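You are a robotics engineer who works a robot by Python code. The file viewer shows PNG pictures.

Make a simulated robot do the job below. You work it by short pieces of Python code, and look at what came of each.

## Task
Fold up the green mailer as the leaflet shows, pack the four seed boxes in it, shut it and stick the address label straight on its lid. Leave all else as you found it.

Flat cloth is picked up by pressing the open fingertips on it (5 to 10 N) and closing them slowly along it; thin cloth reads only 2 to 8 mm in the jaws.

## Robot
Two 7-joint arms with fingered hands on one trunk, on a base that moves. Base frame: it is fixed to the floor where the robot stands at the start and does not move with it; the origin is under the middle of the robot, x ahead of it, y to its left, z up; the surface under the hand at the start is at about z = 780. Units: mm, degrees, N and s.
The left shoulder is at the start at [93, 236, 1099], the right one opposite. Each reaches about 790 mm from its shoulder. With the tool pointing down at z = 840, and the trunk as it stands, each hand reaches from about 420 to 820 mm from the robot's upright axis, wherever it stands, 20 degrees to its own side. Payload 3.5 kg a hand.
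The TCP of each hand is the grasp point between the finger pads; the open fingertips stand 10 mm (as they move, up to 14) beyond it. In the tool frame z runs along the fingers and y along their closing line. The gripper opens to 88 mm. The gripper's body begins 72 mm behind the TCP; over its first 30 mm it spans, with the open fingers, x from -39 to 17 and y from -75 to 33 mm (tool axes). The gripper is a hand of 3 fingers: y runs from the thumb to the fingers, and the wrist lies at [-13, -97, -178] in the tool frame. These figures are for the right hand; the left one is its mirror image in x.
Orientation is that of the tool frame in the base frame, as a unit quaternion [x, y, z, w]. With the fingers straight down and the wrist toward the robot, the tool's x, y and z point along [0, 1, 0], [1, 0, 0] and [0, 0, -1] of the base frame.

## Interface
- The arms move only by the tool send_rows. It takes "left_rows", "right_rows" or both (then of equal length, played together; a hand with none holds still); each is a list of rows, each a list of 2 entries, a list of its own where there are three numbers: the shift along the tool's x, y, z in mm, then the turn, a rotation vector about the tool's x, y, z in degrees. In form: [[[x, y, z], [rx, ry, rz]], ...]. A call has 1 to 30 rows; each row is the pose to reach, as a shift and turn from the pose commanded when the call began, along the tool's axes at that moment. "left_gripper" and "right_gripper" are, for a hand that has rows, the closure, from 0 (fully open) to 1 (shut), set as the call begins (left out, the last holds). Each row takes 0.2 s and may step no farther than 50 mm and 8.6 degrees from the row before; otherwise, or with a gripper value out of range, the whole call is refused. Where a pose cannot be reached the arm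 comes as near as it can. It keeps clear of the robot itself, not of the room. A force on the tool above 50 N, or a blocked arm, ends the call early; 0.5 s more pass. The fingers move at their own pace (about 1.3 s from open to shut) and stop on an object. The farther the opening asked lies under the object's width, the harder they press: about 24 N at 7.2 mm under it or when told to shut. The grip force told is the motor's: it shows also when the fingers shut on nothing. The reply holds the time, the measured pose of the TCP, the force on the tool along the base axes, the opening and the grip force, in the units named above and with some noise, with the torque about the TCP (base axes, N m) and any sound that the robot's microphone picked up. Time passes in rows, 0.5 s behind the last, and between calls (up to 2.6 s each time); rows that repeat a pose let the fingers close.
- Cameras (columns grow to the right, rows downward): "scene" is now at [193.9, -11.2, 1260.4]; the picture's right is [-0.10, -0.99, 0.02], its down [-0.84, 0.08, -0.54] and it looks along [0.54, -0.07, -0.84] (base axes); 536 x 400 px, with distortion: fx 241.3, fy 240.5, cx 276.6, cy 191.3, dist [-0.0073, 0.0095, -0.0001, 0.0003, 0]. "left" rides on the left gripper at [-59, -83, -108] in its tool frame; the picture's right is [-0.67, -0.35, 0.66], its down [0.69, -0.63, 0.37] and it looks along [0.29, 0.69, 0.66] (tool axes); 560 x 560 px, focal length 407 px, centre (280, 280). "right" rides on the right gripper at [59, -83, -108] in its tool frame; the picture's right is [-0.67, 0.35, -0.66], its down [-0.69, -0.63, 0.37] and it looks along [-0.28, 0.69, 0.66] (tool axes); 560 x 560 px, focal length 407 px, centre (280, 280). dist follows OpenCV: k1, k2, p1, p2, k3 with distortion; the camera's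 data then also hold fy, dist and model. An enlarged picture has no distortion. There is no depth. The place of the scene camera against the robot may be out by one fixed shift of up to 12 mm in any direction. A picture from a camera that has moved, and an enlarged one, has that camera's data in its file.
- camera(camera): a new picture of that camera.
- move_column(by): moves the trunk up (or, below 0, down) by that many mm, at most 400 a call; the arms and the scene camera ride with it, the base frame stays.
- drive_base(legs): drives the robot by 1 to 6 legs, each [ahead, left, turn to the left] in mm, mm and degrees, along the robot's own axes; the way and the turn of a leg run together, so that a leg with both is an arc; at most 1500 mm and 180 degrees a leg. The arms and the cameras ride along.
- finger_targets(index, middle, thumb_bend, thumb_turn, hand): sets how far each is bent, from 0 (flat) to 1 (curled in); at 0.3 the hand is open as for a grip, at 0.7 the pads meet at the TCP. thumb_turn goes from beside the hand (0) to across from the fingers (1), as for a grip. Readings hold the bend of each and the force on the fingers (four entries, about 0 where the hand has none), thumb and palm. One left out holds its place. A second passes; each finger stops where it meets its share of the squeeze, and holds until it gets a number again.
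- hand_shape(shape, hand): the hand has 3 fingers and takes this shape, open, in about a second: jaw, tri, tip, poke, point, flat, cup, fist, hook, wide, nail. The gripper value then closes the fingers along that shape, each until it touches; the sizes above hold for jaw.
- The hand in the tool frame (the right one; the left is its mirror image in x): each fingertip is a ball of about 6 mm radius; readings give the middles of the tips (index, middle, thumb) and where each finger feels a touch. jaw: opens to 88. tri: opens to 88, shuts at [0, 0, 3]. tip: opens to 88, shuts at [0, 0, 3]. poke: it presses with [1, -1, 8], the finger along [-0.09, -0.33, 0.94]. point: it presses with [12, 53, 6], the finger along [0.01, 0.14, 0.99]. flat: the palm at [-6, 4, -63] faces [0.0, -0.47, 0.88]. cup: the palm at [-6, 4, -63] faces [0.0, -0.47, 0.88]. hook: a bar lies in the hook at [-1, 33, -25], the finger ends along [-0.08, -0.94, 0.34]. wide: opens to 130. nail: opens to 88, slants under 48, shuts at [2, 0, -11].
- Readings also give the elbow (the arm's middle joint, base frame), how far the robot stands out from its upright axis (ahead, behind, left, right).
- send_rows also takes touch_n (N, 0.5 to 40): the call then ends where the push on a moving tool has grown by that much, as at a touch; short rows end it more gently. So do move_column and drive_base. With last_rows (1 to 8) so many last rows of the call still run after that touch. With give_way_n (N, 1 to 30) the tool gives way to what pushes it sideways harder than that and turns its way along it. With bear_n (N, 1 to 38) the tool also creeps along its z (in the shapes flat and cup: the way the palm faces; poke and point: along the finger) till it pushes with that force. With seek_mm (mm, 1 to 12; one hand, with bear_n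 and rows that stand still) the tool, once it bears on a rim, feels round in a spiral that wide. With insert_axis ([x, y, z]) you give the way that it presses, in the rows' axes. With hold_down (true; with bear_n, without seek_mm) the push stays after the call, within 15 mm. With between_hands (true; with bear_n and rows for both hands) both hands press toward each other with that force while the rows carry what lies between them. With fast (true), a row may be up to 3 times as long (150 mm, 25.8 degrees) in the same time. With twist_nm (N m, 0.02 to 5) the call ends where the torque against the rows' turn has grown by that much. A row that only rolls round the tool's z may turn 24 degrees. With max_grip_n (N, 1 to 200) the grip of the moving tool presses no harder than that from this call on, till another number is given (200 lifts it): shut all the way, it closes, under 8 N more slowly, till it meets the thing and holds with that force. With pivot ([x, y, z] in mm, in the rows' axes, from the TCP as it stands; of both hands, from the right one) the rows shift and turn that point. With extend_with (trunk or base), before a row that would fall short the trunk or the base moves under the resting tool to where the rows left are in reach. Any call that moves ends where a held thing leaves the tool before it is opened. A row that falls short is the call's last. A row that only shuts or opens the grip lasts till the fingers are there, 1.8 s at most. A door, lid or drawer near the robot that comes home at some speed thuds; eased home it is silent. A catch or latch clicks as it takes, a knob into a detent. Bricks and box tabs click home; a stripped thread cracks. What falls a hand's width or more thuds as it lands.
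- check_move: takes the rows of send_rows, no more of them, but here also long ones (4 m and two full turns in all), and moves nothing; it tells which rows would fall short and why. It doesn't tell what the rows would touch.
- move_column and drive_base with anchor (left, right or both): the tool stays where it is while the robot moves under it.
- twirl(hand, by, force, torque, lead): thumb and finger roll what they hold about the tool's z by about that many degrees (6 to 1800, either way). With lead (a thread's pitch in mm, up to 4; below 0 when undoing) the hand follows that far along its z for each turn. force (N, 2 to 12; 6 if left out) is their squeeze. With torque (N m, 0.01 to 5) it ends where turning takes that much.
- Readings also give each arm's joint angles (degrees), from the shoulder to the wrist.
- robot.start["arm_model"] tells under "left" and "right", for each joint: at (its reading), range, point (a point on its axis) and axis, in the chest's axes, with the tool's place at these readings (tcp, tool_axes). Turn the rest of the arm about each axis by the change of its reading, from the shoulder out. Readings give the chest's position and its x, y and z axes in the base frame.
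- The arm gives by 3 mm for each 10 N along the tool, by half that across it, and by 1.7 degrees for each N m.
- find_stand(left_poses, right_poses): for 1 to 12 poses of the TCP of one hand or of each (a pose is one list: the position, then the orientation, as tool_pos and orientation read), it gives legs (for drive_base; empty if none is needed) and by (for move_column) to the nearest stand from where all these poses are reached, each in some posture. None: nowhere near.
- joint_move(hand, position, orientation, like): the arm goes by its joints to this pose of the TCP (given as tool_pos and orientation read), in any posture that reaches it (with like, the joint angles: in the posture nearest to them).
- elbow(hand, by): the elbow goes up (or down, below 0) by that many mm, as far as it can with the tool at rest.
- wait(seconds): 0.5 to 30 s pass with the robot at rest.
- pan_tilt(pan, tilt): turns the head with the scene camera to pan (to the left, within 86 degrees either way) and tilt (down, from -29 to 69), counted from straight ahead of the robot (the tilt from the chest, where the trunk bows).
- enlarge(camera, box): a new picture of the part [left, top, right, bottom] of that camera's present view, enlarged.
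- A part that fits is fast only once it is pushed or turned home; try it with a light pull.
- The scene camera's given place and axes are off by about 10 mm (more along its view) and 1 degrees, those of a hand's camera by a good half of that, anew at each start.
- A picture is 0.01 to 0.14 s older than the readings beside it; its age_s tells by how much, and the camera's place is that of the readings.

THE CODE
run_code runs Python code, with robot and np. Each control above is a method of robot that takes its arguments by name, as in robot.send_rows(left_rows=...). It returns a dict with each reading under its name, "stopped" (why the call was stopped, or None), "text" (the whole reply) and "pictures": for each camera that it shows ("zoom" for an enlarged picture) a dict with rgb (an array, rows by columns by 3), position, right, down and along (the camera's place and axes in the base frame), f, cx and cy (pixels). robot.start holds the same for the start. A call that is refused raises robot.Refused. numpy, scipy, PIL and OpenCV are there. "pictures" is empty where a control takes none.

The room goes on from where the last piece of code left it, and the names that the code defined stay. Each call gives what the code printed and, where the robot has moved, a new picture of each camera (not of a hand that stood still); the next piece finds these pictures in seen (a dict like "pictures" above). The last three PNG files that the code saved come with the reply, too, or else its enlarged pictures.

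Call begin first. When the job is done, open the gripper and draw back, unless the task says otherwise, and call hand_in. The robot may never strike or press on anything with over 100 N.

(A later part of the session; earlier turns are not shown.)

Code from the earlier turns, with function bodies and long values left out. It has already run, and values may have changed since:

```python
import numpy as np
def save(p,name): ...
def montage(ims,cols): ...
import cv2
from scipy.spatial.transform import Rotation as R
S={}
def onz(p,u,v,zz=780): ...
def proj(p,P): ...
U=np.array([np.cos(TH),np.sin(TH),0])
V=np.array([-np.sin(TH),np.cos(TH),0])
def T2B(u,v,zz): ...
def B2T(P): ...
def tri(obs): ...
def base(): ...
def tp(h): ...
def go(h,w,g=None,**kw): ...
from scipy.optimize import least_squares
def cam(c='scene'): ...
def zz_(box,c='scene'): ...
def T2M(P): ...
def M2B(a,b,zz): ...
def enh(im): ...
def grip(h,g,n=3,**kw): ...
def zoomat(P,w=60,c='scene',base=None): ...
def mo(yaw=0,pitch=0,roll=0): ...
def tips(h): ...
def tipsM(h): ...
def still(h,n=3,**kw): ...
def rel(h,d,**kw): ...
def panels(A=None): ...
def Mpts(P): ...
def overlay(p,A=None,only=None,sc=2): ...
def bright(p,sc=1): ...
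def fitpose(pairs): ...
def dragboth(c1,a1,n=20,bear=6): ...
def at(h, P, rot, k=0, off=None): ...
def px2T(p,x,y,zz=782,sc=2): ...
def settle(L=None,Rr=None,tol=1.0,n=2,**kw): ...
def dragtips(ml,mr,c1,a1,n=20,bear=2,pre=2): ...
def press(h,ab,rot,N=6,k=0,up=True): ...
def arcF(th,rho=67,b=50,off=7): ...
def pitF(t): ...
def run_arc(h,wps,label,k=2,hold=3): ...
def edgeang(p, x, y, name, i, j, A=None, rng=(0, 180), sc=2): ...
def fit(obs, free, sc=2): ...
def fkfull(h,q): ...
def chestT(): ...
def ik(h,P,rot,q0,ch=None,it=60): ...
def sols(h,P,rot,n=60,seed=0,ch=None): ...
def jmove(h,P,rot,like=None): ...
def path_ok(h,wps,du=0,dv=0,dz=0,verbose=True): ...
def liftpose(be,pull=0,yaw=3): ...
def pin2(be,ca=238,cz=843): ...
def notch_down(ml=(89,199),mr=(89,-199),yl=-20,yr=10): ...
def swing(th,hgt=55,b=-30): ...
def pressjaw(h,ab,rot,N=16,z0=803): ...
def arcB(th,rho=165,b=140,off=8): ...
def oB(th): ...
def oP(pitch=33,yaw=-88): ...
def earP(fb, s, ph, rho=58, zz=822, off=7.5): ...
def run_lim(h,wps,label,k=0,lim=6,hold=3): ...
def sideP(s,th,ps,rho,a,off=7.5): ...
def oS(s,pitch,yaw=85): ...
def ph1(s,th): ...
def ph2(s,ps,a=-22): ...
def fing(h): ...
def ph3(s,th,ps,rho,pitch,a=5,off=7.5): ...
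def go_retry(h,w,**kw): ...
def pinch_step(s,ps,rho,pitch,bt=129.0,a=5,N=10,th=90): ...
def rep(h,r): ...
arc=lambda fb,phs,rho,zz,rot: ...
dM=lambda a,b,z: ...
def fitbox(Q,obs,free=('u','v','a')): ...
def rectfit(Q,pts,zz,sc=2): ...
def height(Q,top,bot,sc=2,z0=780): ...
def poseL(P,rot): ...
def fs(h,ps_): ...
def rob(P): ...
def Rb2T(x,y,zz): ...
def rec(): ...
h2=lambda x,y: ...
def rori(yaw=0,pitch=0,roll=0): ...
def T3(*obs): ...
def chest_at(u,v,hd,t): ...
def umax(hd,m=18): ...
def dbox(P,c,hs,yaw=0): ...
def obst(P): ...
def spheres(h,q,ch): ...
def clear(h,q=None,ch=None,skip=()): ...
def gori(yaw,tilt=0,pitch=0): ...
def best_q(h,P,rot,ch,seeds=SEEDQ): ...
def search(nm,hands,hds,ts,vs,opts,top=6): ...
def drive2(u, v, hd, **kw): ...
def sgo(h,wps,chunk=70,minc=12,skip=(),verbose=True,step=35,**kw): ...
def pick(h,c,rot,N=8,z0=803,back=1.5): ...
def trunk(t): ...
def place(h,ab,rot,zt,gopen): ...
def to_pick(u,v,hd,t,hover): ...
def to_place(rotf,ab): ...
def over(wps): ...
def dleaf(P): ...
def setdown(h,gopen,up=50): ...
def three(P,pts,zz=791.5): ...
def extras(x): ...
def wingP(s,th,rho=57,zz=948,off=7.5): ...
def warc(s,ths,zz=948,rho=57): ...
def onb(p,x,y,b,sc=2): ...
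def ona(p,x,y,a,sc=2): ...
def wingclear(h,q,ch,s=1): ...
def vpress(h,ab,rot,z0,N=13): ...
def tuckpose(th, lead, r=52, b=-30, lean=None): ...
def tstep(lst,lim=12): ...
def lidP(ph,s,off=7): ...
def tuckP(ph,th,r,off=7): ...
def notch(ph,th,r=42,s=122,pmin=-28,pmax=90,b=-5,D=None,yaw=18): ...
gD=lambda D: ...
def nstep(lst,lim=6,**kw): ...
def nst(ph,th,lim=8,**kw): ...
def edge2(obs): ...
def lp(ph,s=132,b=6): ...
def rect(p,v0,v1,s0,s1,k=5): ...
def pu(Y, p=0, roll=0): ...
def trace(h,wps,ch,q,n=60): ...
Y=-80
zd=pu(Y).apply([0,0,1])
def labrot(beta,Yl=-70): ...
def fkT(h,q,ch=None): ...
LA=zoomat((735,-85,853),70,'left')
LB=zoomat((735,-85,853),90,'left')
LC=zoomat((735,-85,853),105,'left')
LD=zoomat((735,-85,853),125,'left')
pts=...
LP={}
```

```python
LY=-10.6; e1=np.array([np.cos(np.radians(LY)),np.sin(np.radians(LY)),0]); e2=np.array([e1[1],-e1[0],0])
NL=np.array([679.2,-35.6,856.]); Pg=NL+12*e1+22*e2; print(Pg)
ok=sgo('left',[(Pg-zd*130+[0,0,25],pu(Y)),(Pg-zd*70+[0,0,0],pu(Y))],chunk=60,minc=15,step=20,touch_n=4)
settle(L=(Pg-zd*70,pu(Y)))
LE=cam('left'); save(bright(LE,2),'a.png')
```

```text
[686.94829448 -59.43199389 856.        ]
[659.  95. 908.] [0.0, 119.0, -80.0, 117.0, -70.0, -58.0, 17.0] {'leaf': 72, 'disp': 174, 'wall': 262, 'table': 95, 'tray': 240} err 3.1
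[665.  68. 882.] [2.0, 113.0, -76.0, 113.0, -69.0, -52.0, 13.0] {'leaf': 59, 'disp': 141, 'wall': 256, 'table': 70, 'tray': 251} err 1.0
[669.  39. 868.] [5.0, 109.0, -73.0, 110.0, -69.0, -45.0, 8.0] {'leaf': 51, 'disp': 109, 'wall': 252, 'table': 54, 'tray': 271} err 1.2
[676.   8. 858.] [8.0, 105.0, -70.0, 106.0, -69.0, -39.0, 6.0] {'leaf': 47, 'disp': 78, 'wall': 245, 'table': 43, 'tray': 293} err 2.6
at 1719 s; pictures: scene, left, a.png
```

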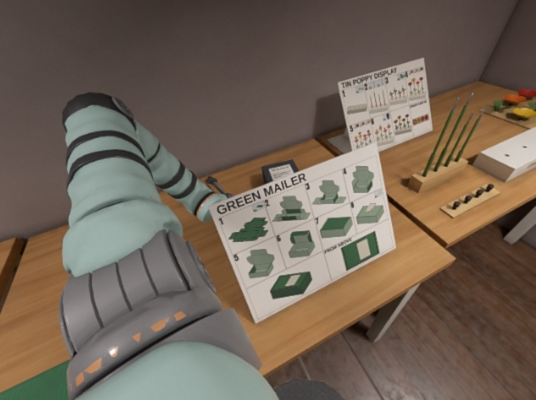

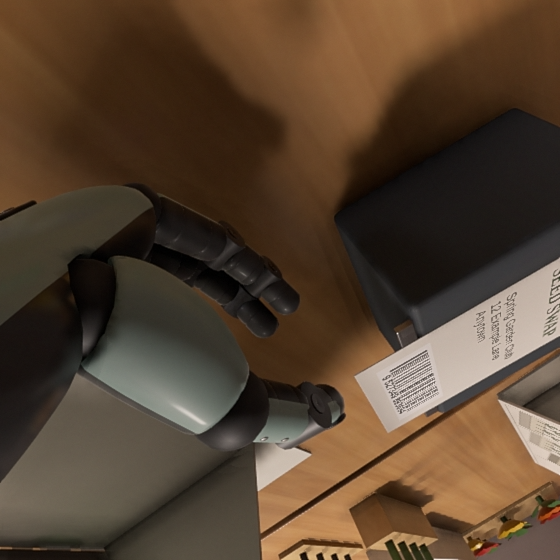

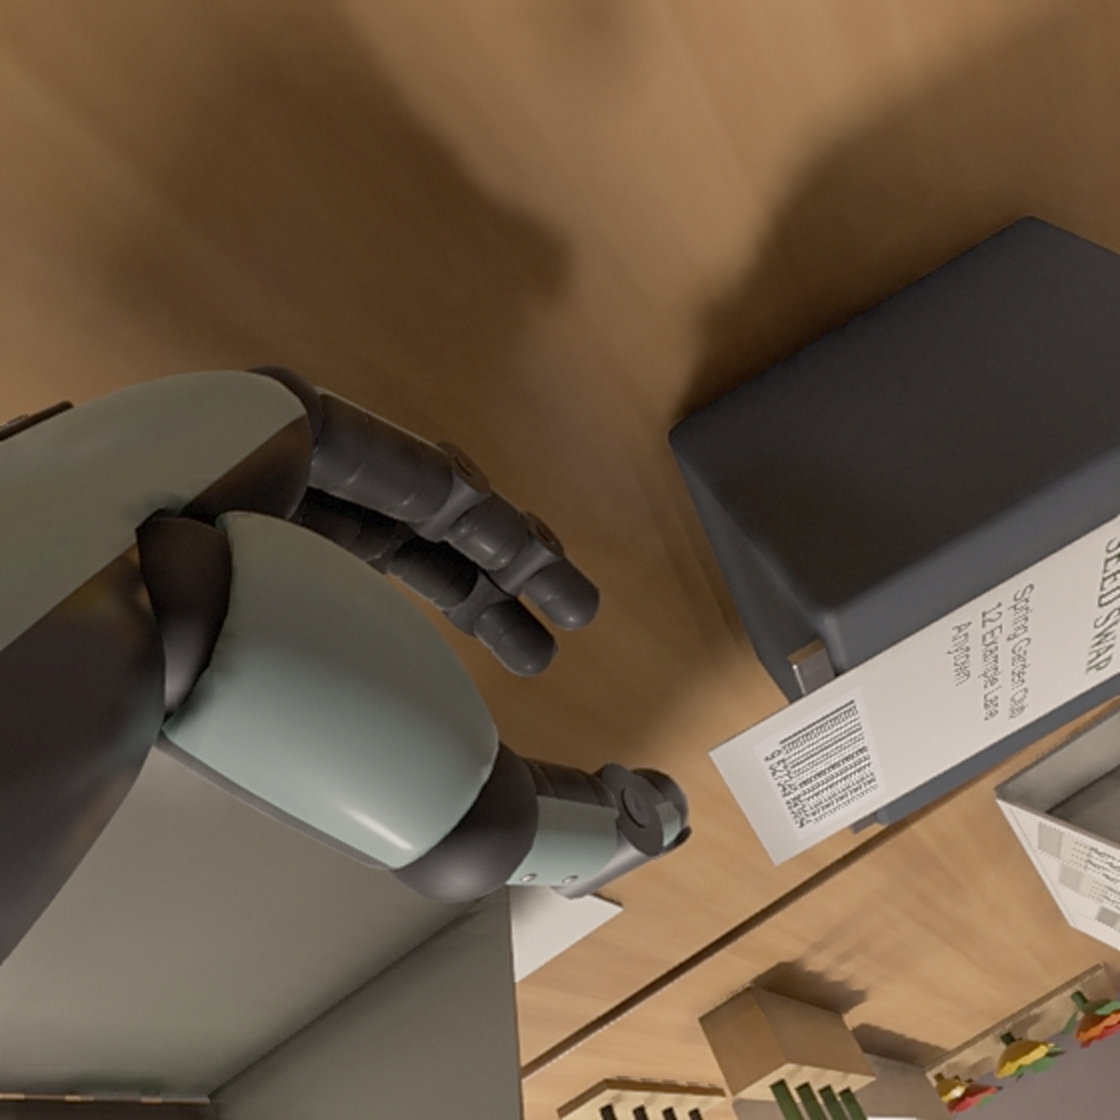

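```python
print((proj(LE,np.array([T2B(*t) for t in tips('left')]))*2+.5).round(1), S['left_fingertips'], tp('left')[0].round(1))
new={'NL':(709,752),'NR':(776,864),'barL':(790,657)}
for k,(x,y) in new.items():
    o=(LE,(x+.5)/2-.5,(y+.5)/2-.5)
    for sel in ([1],[2],[3],[1,2,3]):
        X,res=tri([pts[k][i] for i in sel]+[o]); print(k,sel,B2T(X).round(1),res)
    print('   pred',(proj(LE,T2B(*LP[k]))*2+.5).round(1))
```

```text
[[560.8 599.3]
 [516.3 645. ]
 [627.3 803. ]] [[-4.8, 22.8, 3.8], [9.5, 23.1, 4.3], [0.4, -23.1, 2.1]] [673.4   9.5 856.5]
NL [1] [679.4 -36.1 856.7] [4.5, 3.6]
NL [2] [680.9 -32.1 858.9] [2.6, 2.1]
NL [3] [679.9 -39.  854.8] [2.6, 2.0]
NL [1, 2, 3] [679.7 -35.3 856.6] [5.0, 2.9, 0.8, 3.9]
   pred [[699.5 752.4]]
NR [1] [ 665.3 -110.7  857.2] [3.6, 2.4]
NR [2] [ 666.6 -107.5  858.4] [2.0, 1.4]
NR [3] [ 666.2 -109.8  857.2] [2.3, 1.6]
NR [1, 2, 3] [ 665.5 -110.3  856.8] [3.9, 1.8, 1.2, 2.7]
   pred [[768.6 861.9]]
barL [1] [705.9 -28.4 854. ] [5.2, 4.2]
barL [2] [707.1 -23.7 856.9] [2.0, 1.6]
barL [3] [707.1 -29.3 853.1] [2.5, 1.9]
barL [1, 2, 3] [706.3 -27.7 853.8] [6.6, 3.0, 1.5, 3.9]
   pred [[779.9 657.6]]
at 1719 s; pictures: none, as the robot has not moved
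```

```python
NL=np.array([679.5,-35.6,856.2]); Pg=NL+12*e1+22*e2
r=go('left',(Pg-zd*35,pu(Y)),step=8,touch_n=2,quiet=True,hold=2); LF=cam('left'); print(tp('left')[0].round(1),clear('left'))
if not r['stopped']:
    r=go('left',(Pg,pu(Y)),step=5,touch_n=1.5,quiet=True,hold=2)
    if not r['stopped']: settle(L=(Pg,pu(Y)),tol=0.8,touch_n=1.5)
def lab(Pt): d=np.array(Pt)-NL; return np.array([d@e1,d@e2,d[2]]).round(1)
print([lab(t).tolist() for t in tips('left')],clear('left'),S['left_joint angles'],S['left_finger forces'])
LG=cam('left'); save(montage([bright(LF),bright(LG)],2),'a.png'); save(bright(zz_([200,220,460,480],'left'),2),'b.png')
```

```text
[680.8 -23.7 856.4] {'leaf': 44, 'disp': 46, 'wall': 238, 'table': 43, 'tray': 314}
[[17.1, 24.3, -22.8], [3.8, 29.8, -23.1], [11.4, 24.6, 23.1]] {'leaf': 44, 'disp': 11, 'wall': 234, 'table': 44, 'tray': 314} [15.5, 99.3, -66.0, 99.1, -67.7, -24.8, -2.8] [0.0, 0.0, 0.1, 0.0, 0.0, 0.0]
at 1725 s; pictures: scene, left, a.png, b.png
```

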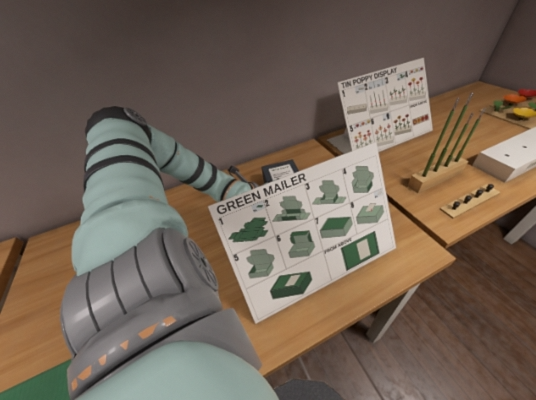

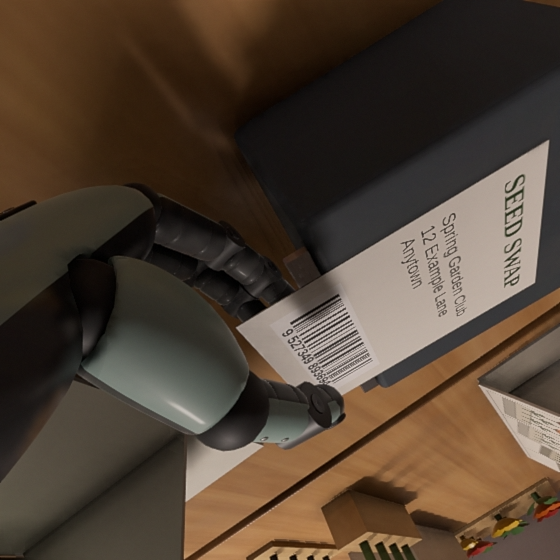

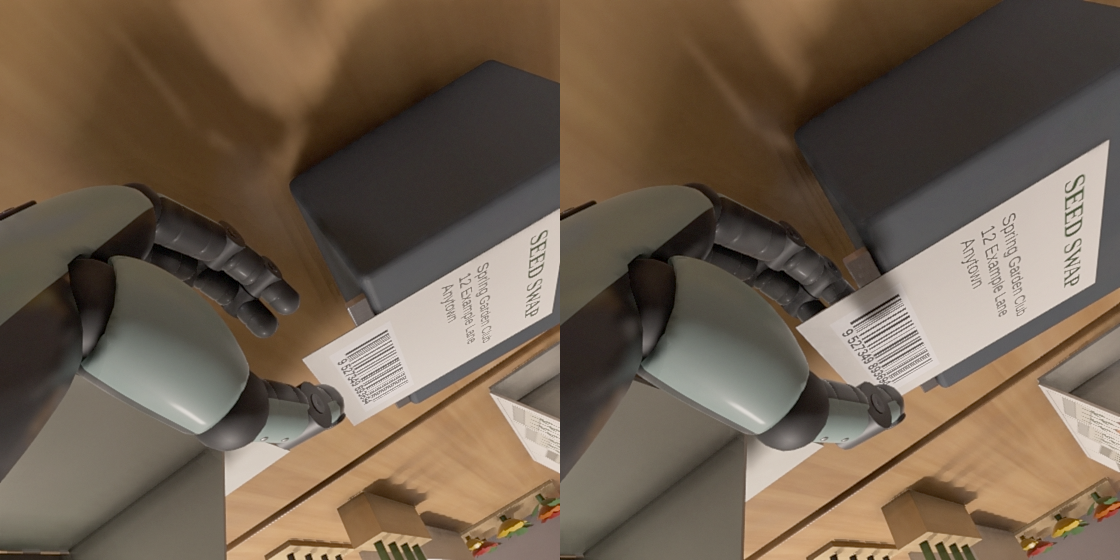

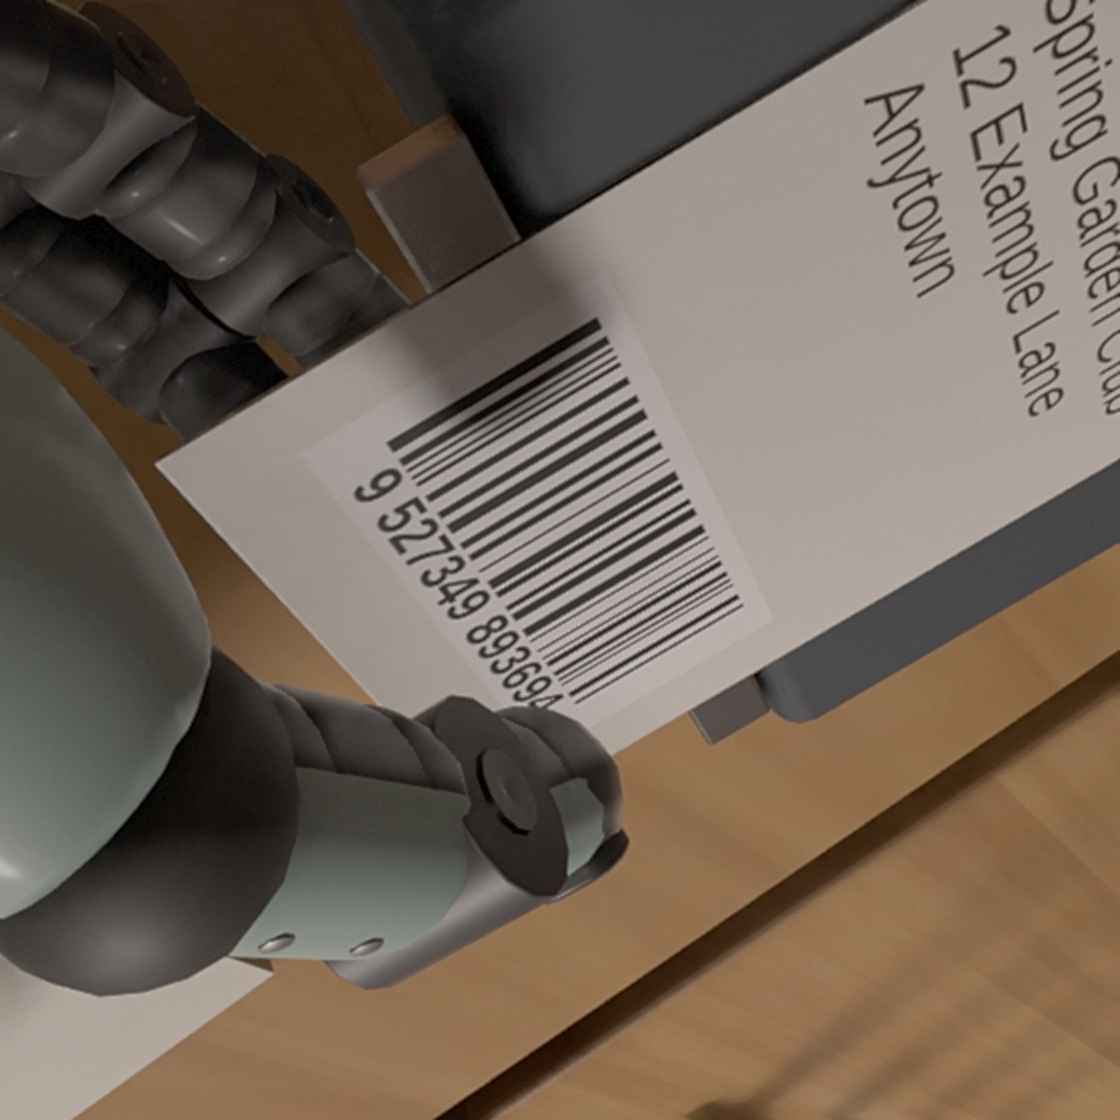

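```python
for g in (0.8,0.92):
    r=grip('left',g,4,max_grip_n=5); print(g,S['left_finger_gap'],[lab(t).tolist() for t in tips('left')],S['left_finger forces'],B2T(S['left_mean force']).round(2),r.get('left_touch'))
LH=cam('left')
print(B2T(onz(LH,237.5,326.5,856.2)).round(1),lab(B2T(onz(LH,237.5,326.5,856.2))),lab(B2T(onz(LH,549,140.5,856.2))),lab(B2T(onz(LH,534,290,856.2))))
save(bright(zz_([200,220,460,480],'left'),2),'b.png')
```

```text
0.8 16.2 [[17.2, 23.4, -15.6], [5.0, 29.0, -14.8], [11.7, 25.6, 14.7]] [0.1, 0.1, 0.0, 0.0, 0.0, 0.1] [ 0.02 -0.14  0.05] None
0.92 9.2 [[17.2, 23.0, -9.9], [2.6, 28.3, -9.8], [12.8, 24.6, 7.7]] [0.0, 0.1, 0.0, 0.0, 0.0, 0.1] [-0.1   0.08  0.16] None
[682.8 -34.1 856.2] [ 3.  -2.1  0. ] [115.8  -1.3   0. ] [115.6  80.4   0. ]
at 1728 s; pictures: scene, left, b.png
```

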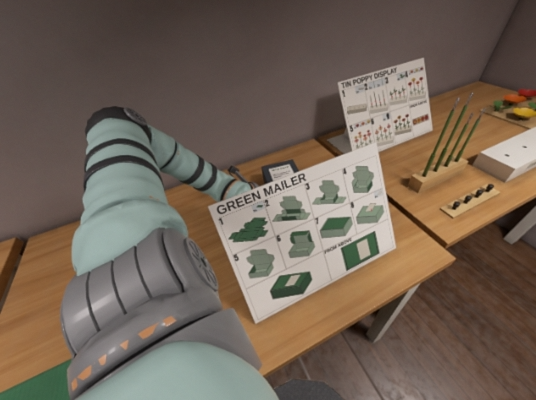

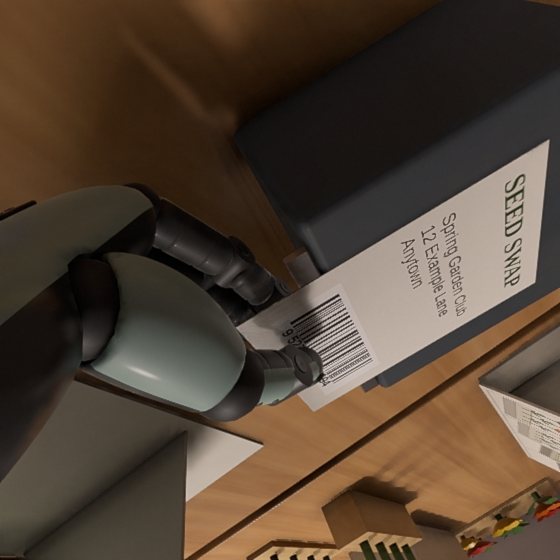

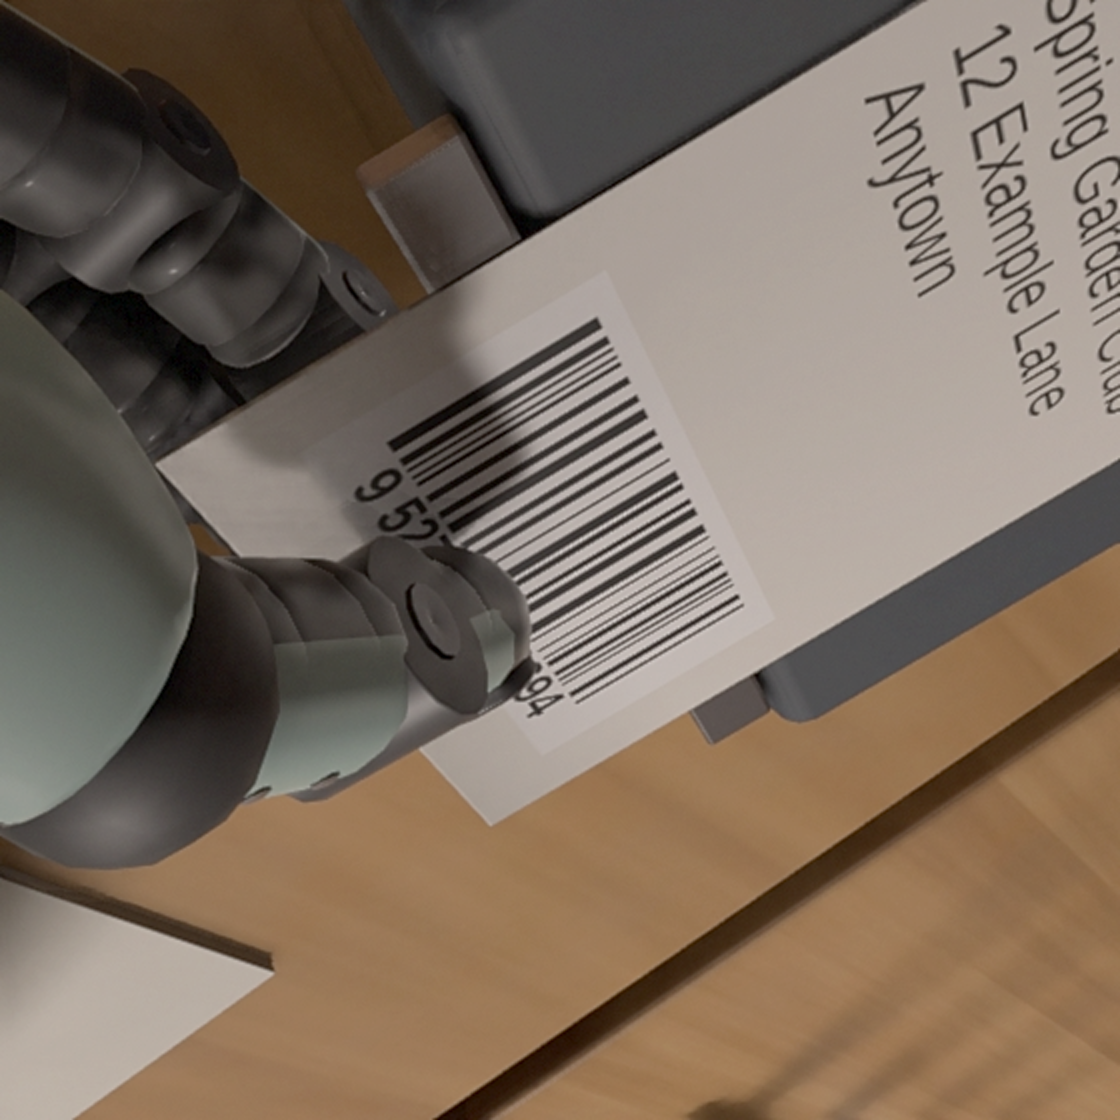

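```python
LW,LL=76.5,114.
def labpose(p,corners,sc=1,init=None):
    # corners: dict name->(x,y) px ; returns origin(NL), rot (e1,e2,n) in T
    loc={'NL':(0,0,0),'FL':(LL,0,0),'FR':(LL,-LW,0),'NR':(0,-LW,0)}
    O0,R0_=init or (NL,R.from_euler('z',LY,degrees=True))
    def f(x):
        Rr=R.from_rotvec(x[3:])*R0_; out=[]
        for k,xy in corners.items():
            pp=p[k] if k in p else p
            out+=list(proj(pp,T2B(*(O0+x[:3]+Rr.apply(loc[k]))))[0]-((np.array(xy)+.5)/sc-.5))
        return np.array(out)
    s=least_squares(f,np.zeros(6)+1e-4,x_scale=[1,1,1,.01,.01,.01]); Rr=R.from_rotvec(s.x[3:])*R0_
    print('NL',(O0+s.x[:3]).round(1),'ypr',Rr.as_euler('ZYX',degrees=True).round(1),'res',f(s.x).round(1)); return O0+s.x[:3],Rr
zc=lambda x,y:(200+(x+.5)/2*260/560-.5,220+(y+.5)/2*260/560-.5)
zf=zz_([480,120,560,310],'left'); print(zf['rgb'].shape); save(bright(zf,2),'a.png')
O_,R_=labpose(LH,{'NL':zc(156,463),'NR':zc(492,825),'FL':(549,140.5),'FR':(534,290)})
print([R_.inv().apply(t-O_).round(1).tolist() for t in tips('left')])
```

```text
(560, 560, 3)
NL [682.1 -34.3 855.2] ypr [-11.5  -0.3  -0.9] res [-0.2 -1.3 -0.9  2.   0.1  2.2  1.  -3.3]
[[15.1, -24.4, -9.3], [0.6, -29.9, -9.3], [10.8, -26.3, 8.3]]
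at 1728 s; pictures: a.png
```

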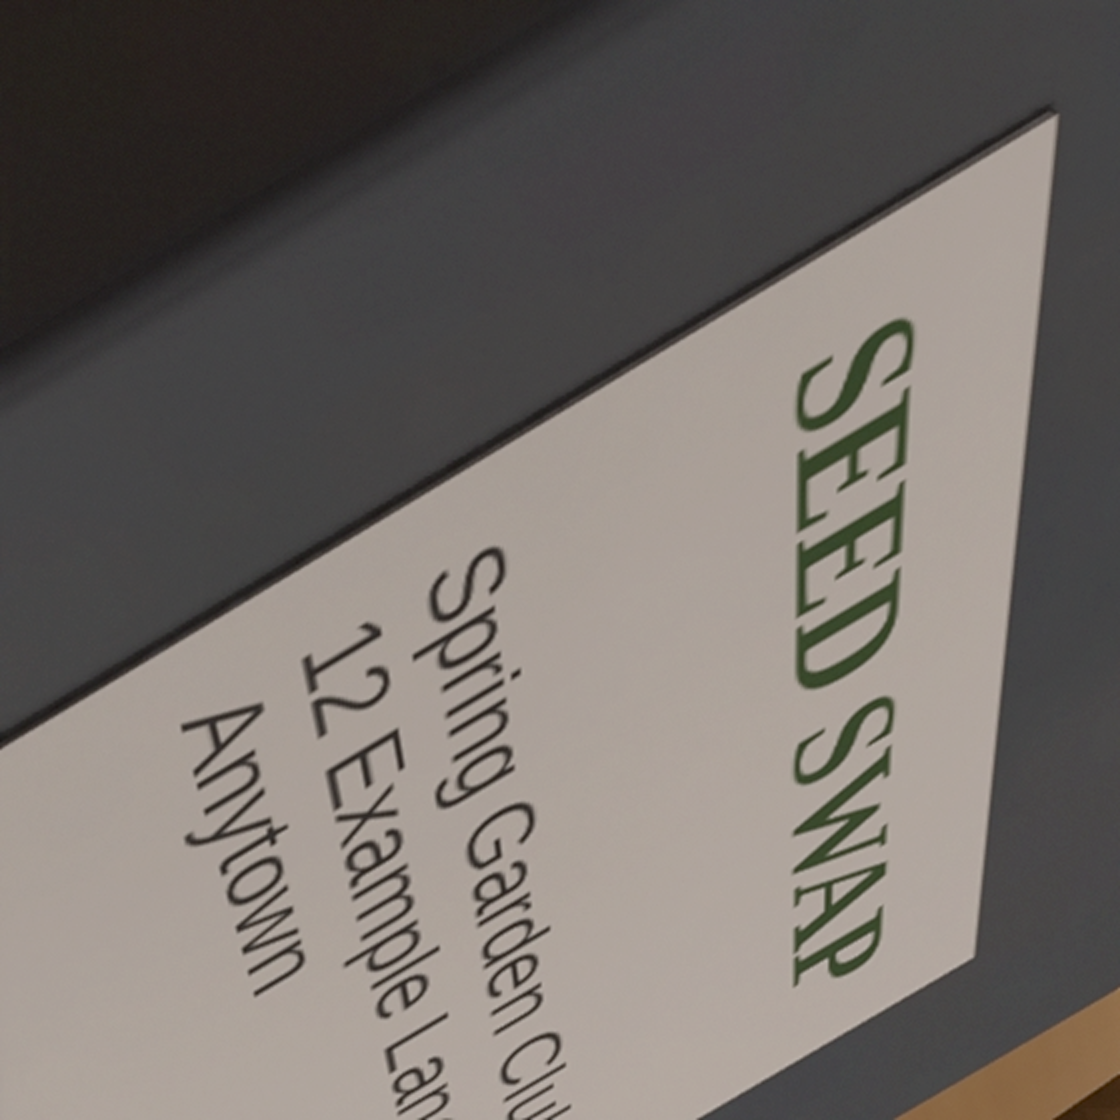

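```python
p,rr=tp('left'); tgt=(Pg+2.3*e1+[0,0,-0.3],pu(Y)); print((tgt[0]-p).round(1))
r=go('left',tgt,step=1,touch_n=1,quiet=True,hold=3); print(lab(tp('left')[0]),S['left_finger forces'])
r=grip('left',1.0,7,max_grip_n=6); print(S['left_finger_gap'],[lab(t).tolist() for t in tips('left')],S['left_finger forces'],B2T(S['left_mean force']).round(2),r.get('left_touch'),S['left_grip_force']); extras(r)
LI=cam('left'); save(bright(zz_([200,220,460,480],'left'),2),'b.png')
```

```text
[ 3.2 -0.1 -0.2]
[12.4 22.6  0.2] [0.0, 0.1, 0.0, 0.0, 0.1, 0.0]
0.0 [[18.1, 24.7, -1.7], [4.7, 28.6, -4.7], [13.2, 25.1, 6.5]] [2.9, 0.9, 0.0, 0.0, 3.8, 0.0] [-0.13  0.1   0.07] [[-4.0, 0.0, 2.9], [9.5, 0.4, 2.0], [-1.0, -1.8, 3.0]] 4.3
at 1731 s; pictures: scene, left, b.png
```

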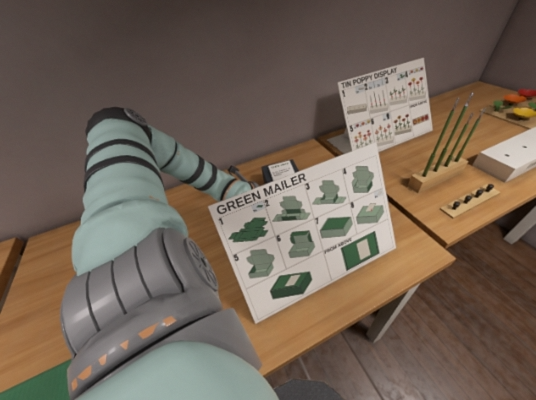

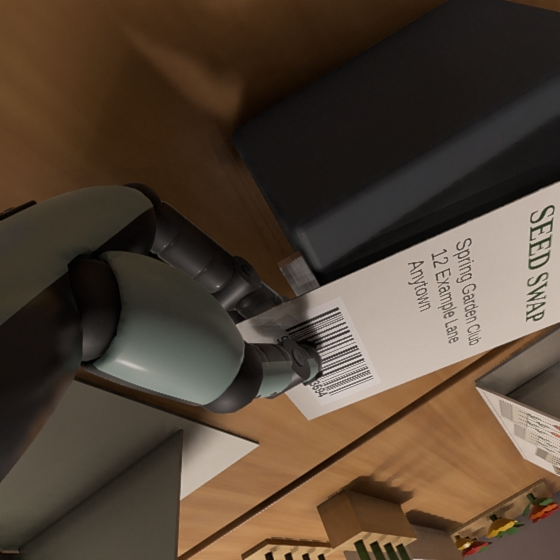

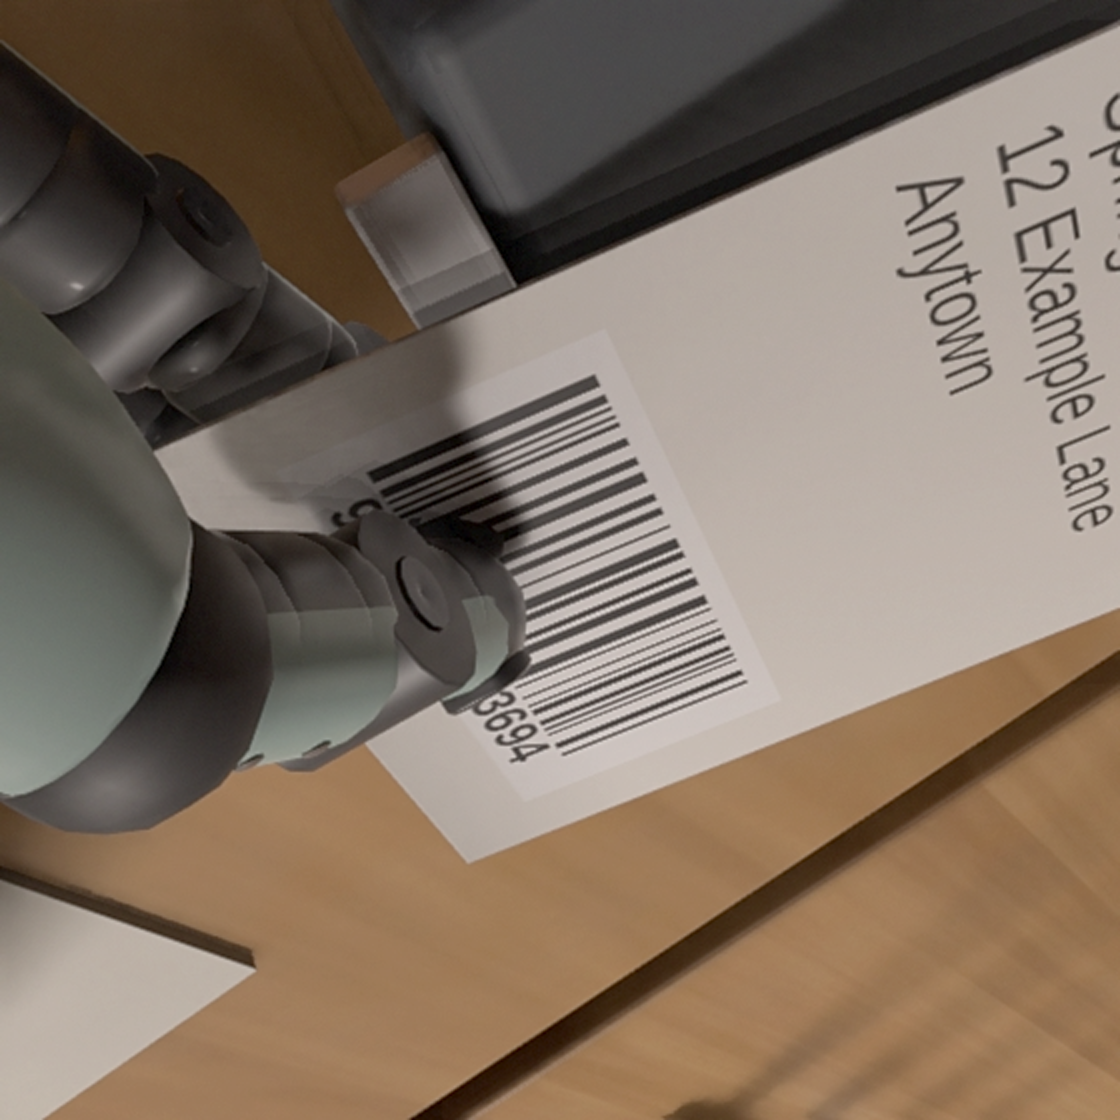

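```python
p,rr=tp('left')
r=go('left',(p+[0,0,14],pu(Y)),step=3,touch_n=2.5,quiet=True,hold=2); print(S['left_finger forces'],B2T(S['left_mean force']).round(2),r['stopped'])
if not r['stopped']:
    ok=sgo('left',[(p+[0,0,35]-zd*40,pu(Y)),(p+[0,0,55]-zd*110,pu(Y))],chunk=45,minc=10,step=12,touch_n=4)
print(S['left_finger forces'],S['left_fingertips'])
LJ=cam('left'); save(bright(LJ,2),'a.png')
```

```text
[2.9, 0.9, 0.0, 0.0, 3.9, 0.0] [0.01 0.17 0.23] None
[685. -40. 881.] [13.0, 106.0, -66.0, 104.0, -69.0, -27.0, 2.0] {'leaf': 49, 'disp': 35, 'wall': 236, 'table': 69, 'tray': 314} err 0.7
[678. -23. 892.] [11.0, 109.0, -67.0, 108.0, -68.0, -33.0, 5.0] {'leaf': 46, 'disp': 57, 'wall': 241, 'table': 78, 'tray': 313} err 3.3
[676.  16. 900.] [7.0, 114.0, -70.0, 112.0, -70.0, -41.0, 10.0] {'leaf': 47, 'disp': 95, 'wall': 245, 'table': 87, 'tray': 301} err 2.9
[668.  48. 912.] [4.0, 118.0, -74.0, 116.0, -70.0, -47.0, 14.0] {'leaf': 53, 'disp': 130, 'wall': 253, 'table': 100, 'tray': 280} err 1.1
[2.7, 1.0, 0.1, 0.1, 3.7, 0.1] [[-5.4, 2.2, 3.9], [9.1, 4.9, 2.8], [0.5, -6.3, 1.7]]
at 1739 s; pictures: scene, left, a.png
```

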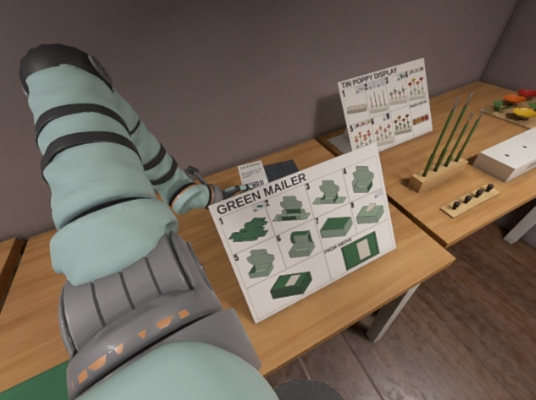

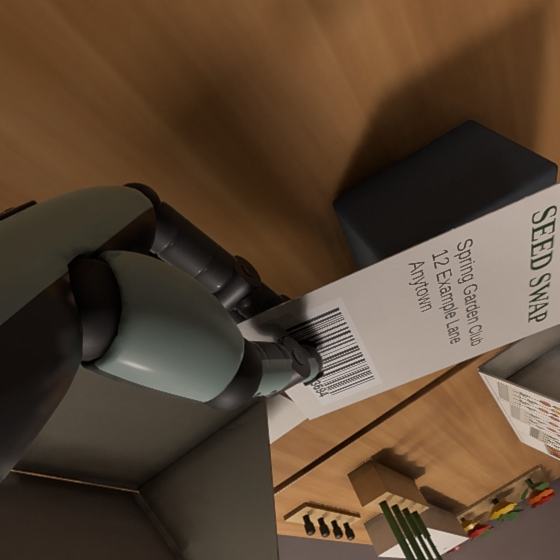

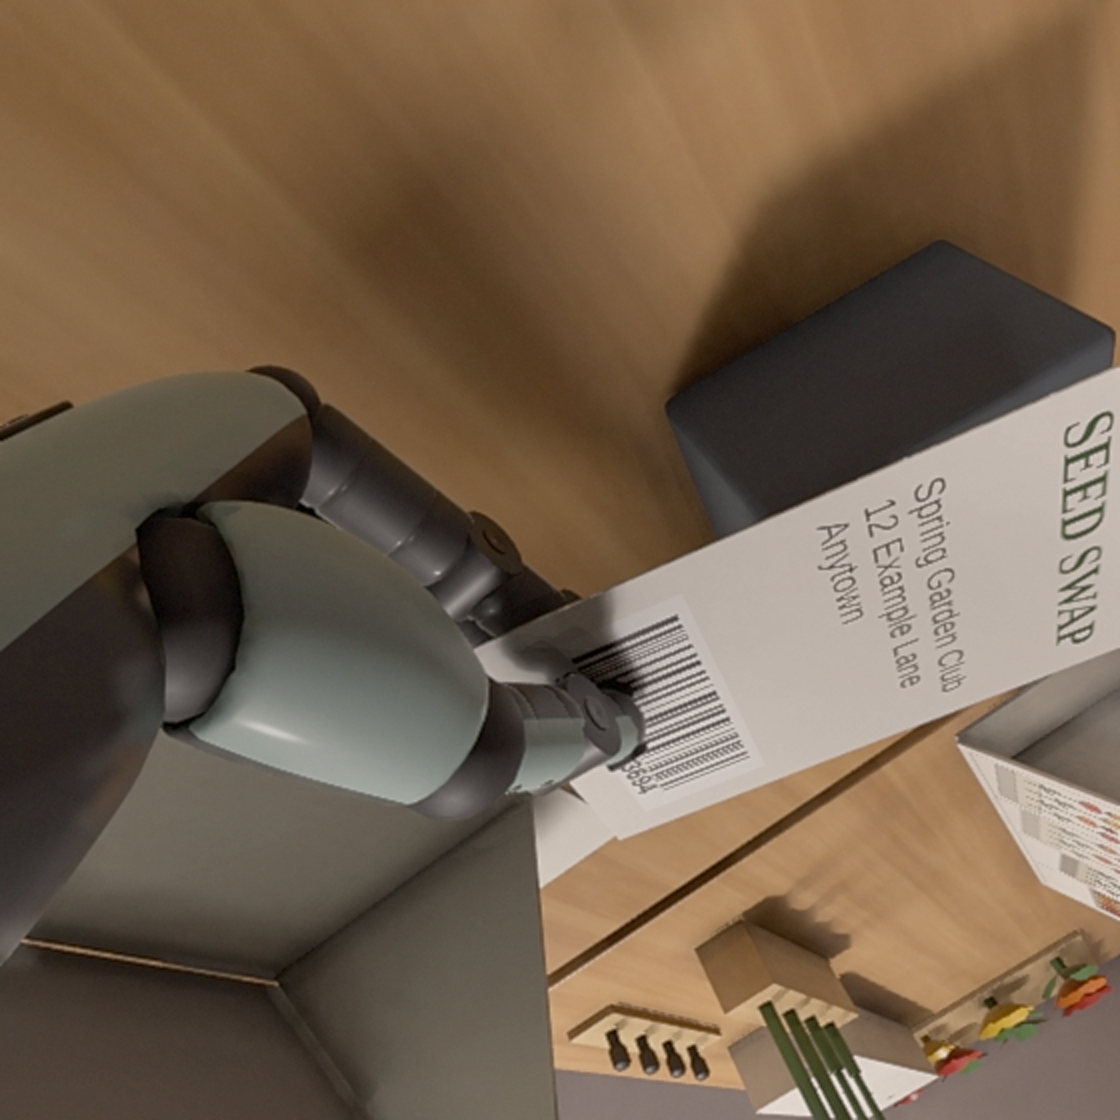

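```python
ok=sgo('left',[(Pg+[0,0,80]-zd*175,pu(Y))],chunk=45,minc=10,step=15,touch_n=4,verbose=False)
if ok:
    trunk(-345); print(clear('left')); trunk(-440); print(clear('left'),S['left_finger forces'])
    drive2(20,480,-80); print(tp('left')[0].round(),S['left_finger forces'],S['left_joint angles'])
```

```text
[656. 114. 936.] [-0.0, 124.0, -84.0, 120.0, -72.0, -63.0, 22.0] {'leaf': 73, 'disp': 201, 'wall': 263, 'table': 122, 'tray': 242} err 1.2
trunk None [-345.0, 110.0] [ 659.  115. 1031.] [  65. -145. 1059.]
{'leaf': 76, 'disp': 247, 'wall': 263, 'table': 216, 'tray': 305}
trunk None [-440.0, 15.0] [ 659.  115. 1126.] [  65. -146. 1153.]
{'leaf': 107, 'disp': 316, 'wall': 262, 'table': 313, 'tray': 381} [3.2, 1.2, 0.0, 0.1, 4.1, 0.1]
drive None (array([ 20.08708116, 481.83673497]), np.float64(-79.6))
[ 622.  352. 1127.] [3.2, 1.1, 0.1, 0.0, 4.2, 0.0] [-4.7, 122.8, -76.3, 118.6, -73.1, -53.4, 19.1]
at 1749 s; pictures: scene, right, left
```

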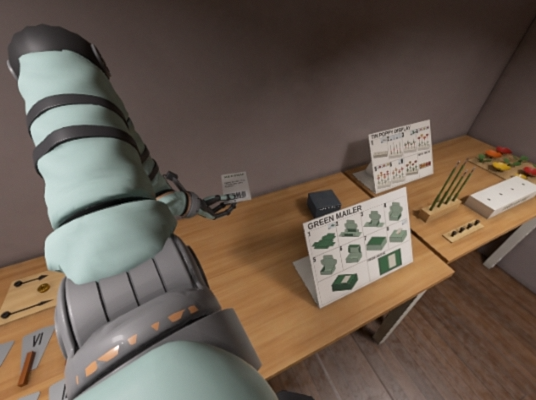

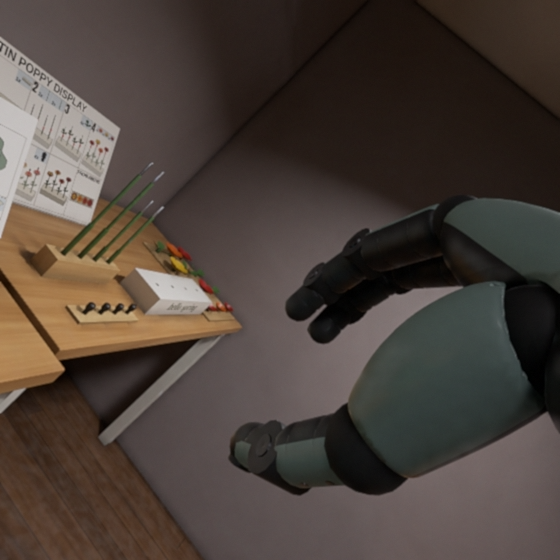

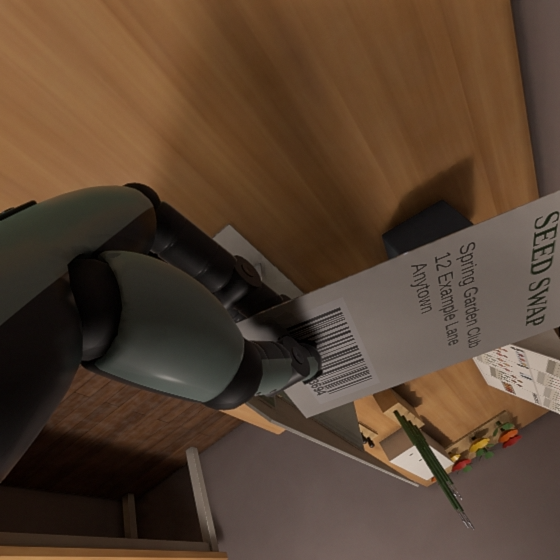

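```python
# texture of the label from the view on the dispenser
def rectlab(p,O,Rr,k=5,m=0):
    xs=(np.arange(int((LW+2*m)*k))+.5)/k-m; ys=LL+m-(np.arange(int((LL+2*m)*k))+.5)/k
    X,Yy=np.meshgrid(xs,ys); Pl=np.stack([Yy,-X,0*X],-1).reshape(-1,3); Pw=O+Rr.apply(Pl)
    W=Pw[:,0:1]*U+Pw[:,1:2]*V; W[:,2]=Pw[:,2]
    q=proj(p,W).reshape(*X.shape,2).astype(np.float32); return cv2.remap(p['rgb'],q[...,0],q[...,1],cv2.INTER_CUBIC)
cB={k:pts[k][1][1:] for k in ('NL','NR','FL','FR')}
# exact homography on the four corners of view LB
k_=5; Hh=cv2.getPerspectiveTransform(np.float32([cB['FL'],cB['FR'],cB['NR'],cB['NL']]),np.float32([[0,0],[LW*k_,0],[LW*k_,LL*k_],[0,LL*k_]])-.5)
TEX=cv2.warpPerspective(LB['rgb'],Hh,(int(LW*k_),int(LL*k_)),flags=cv2.INTER_CUBIC)
LK=cam('left'); ps=cam('scene'); ZS=zoomat(tp('left')[0]+[30,-10,10],32,base=ps)
save(TEX,'a.png'); save(bright(ZS,2),'b.png'); save(bright(LK,2),'c.png')
```

```text
at 1749 s; pictures: a.png, b.png, c.png
```

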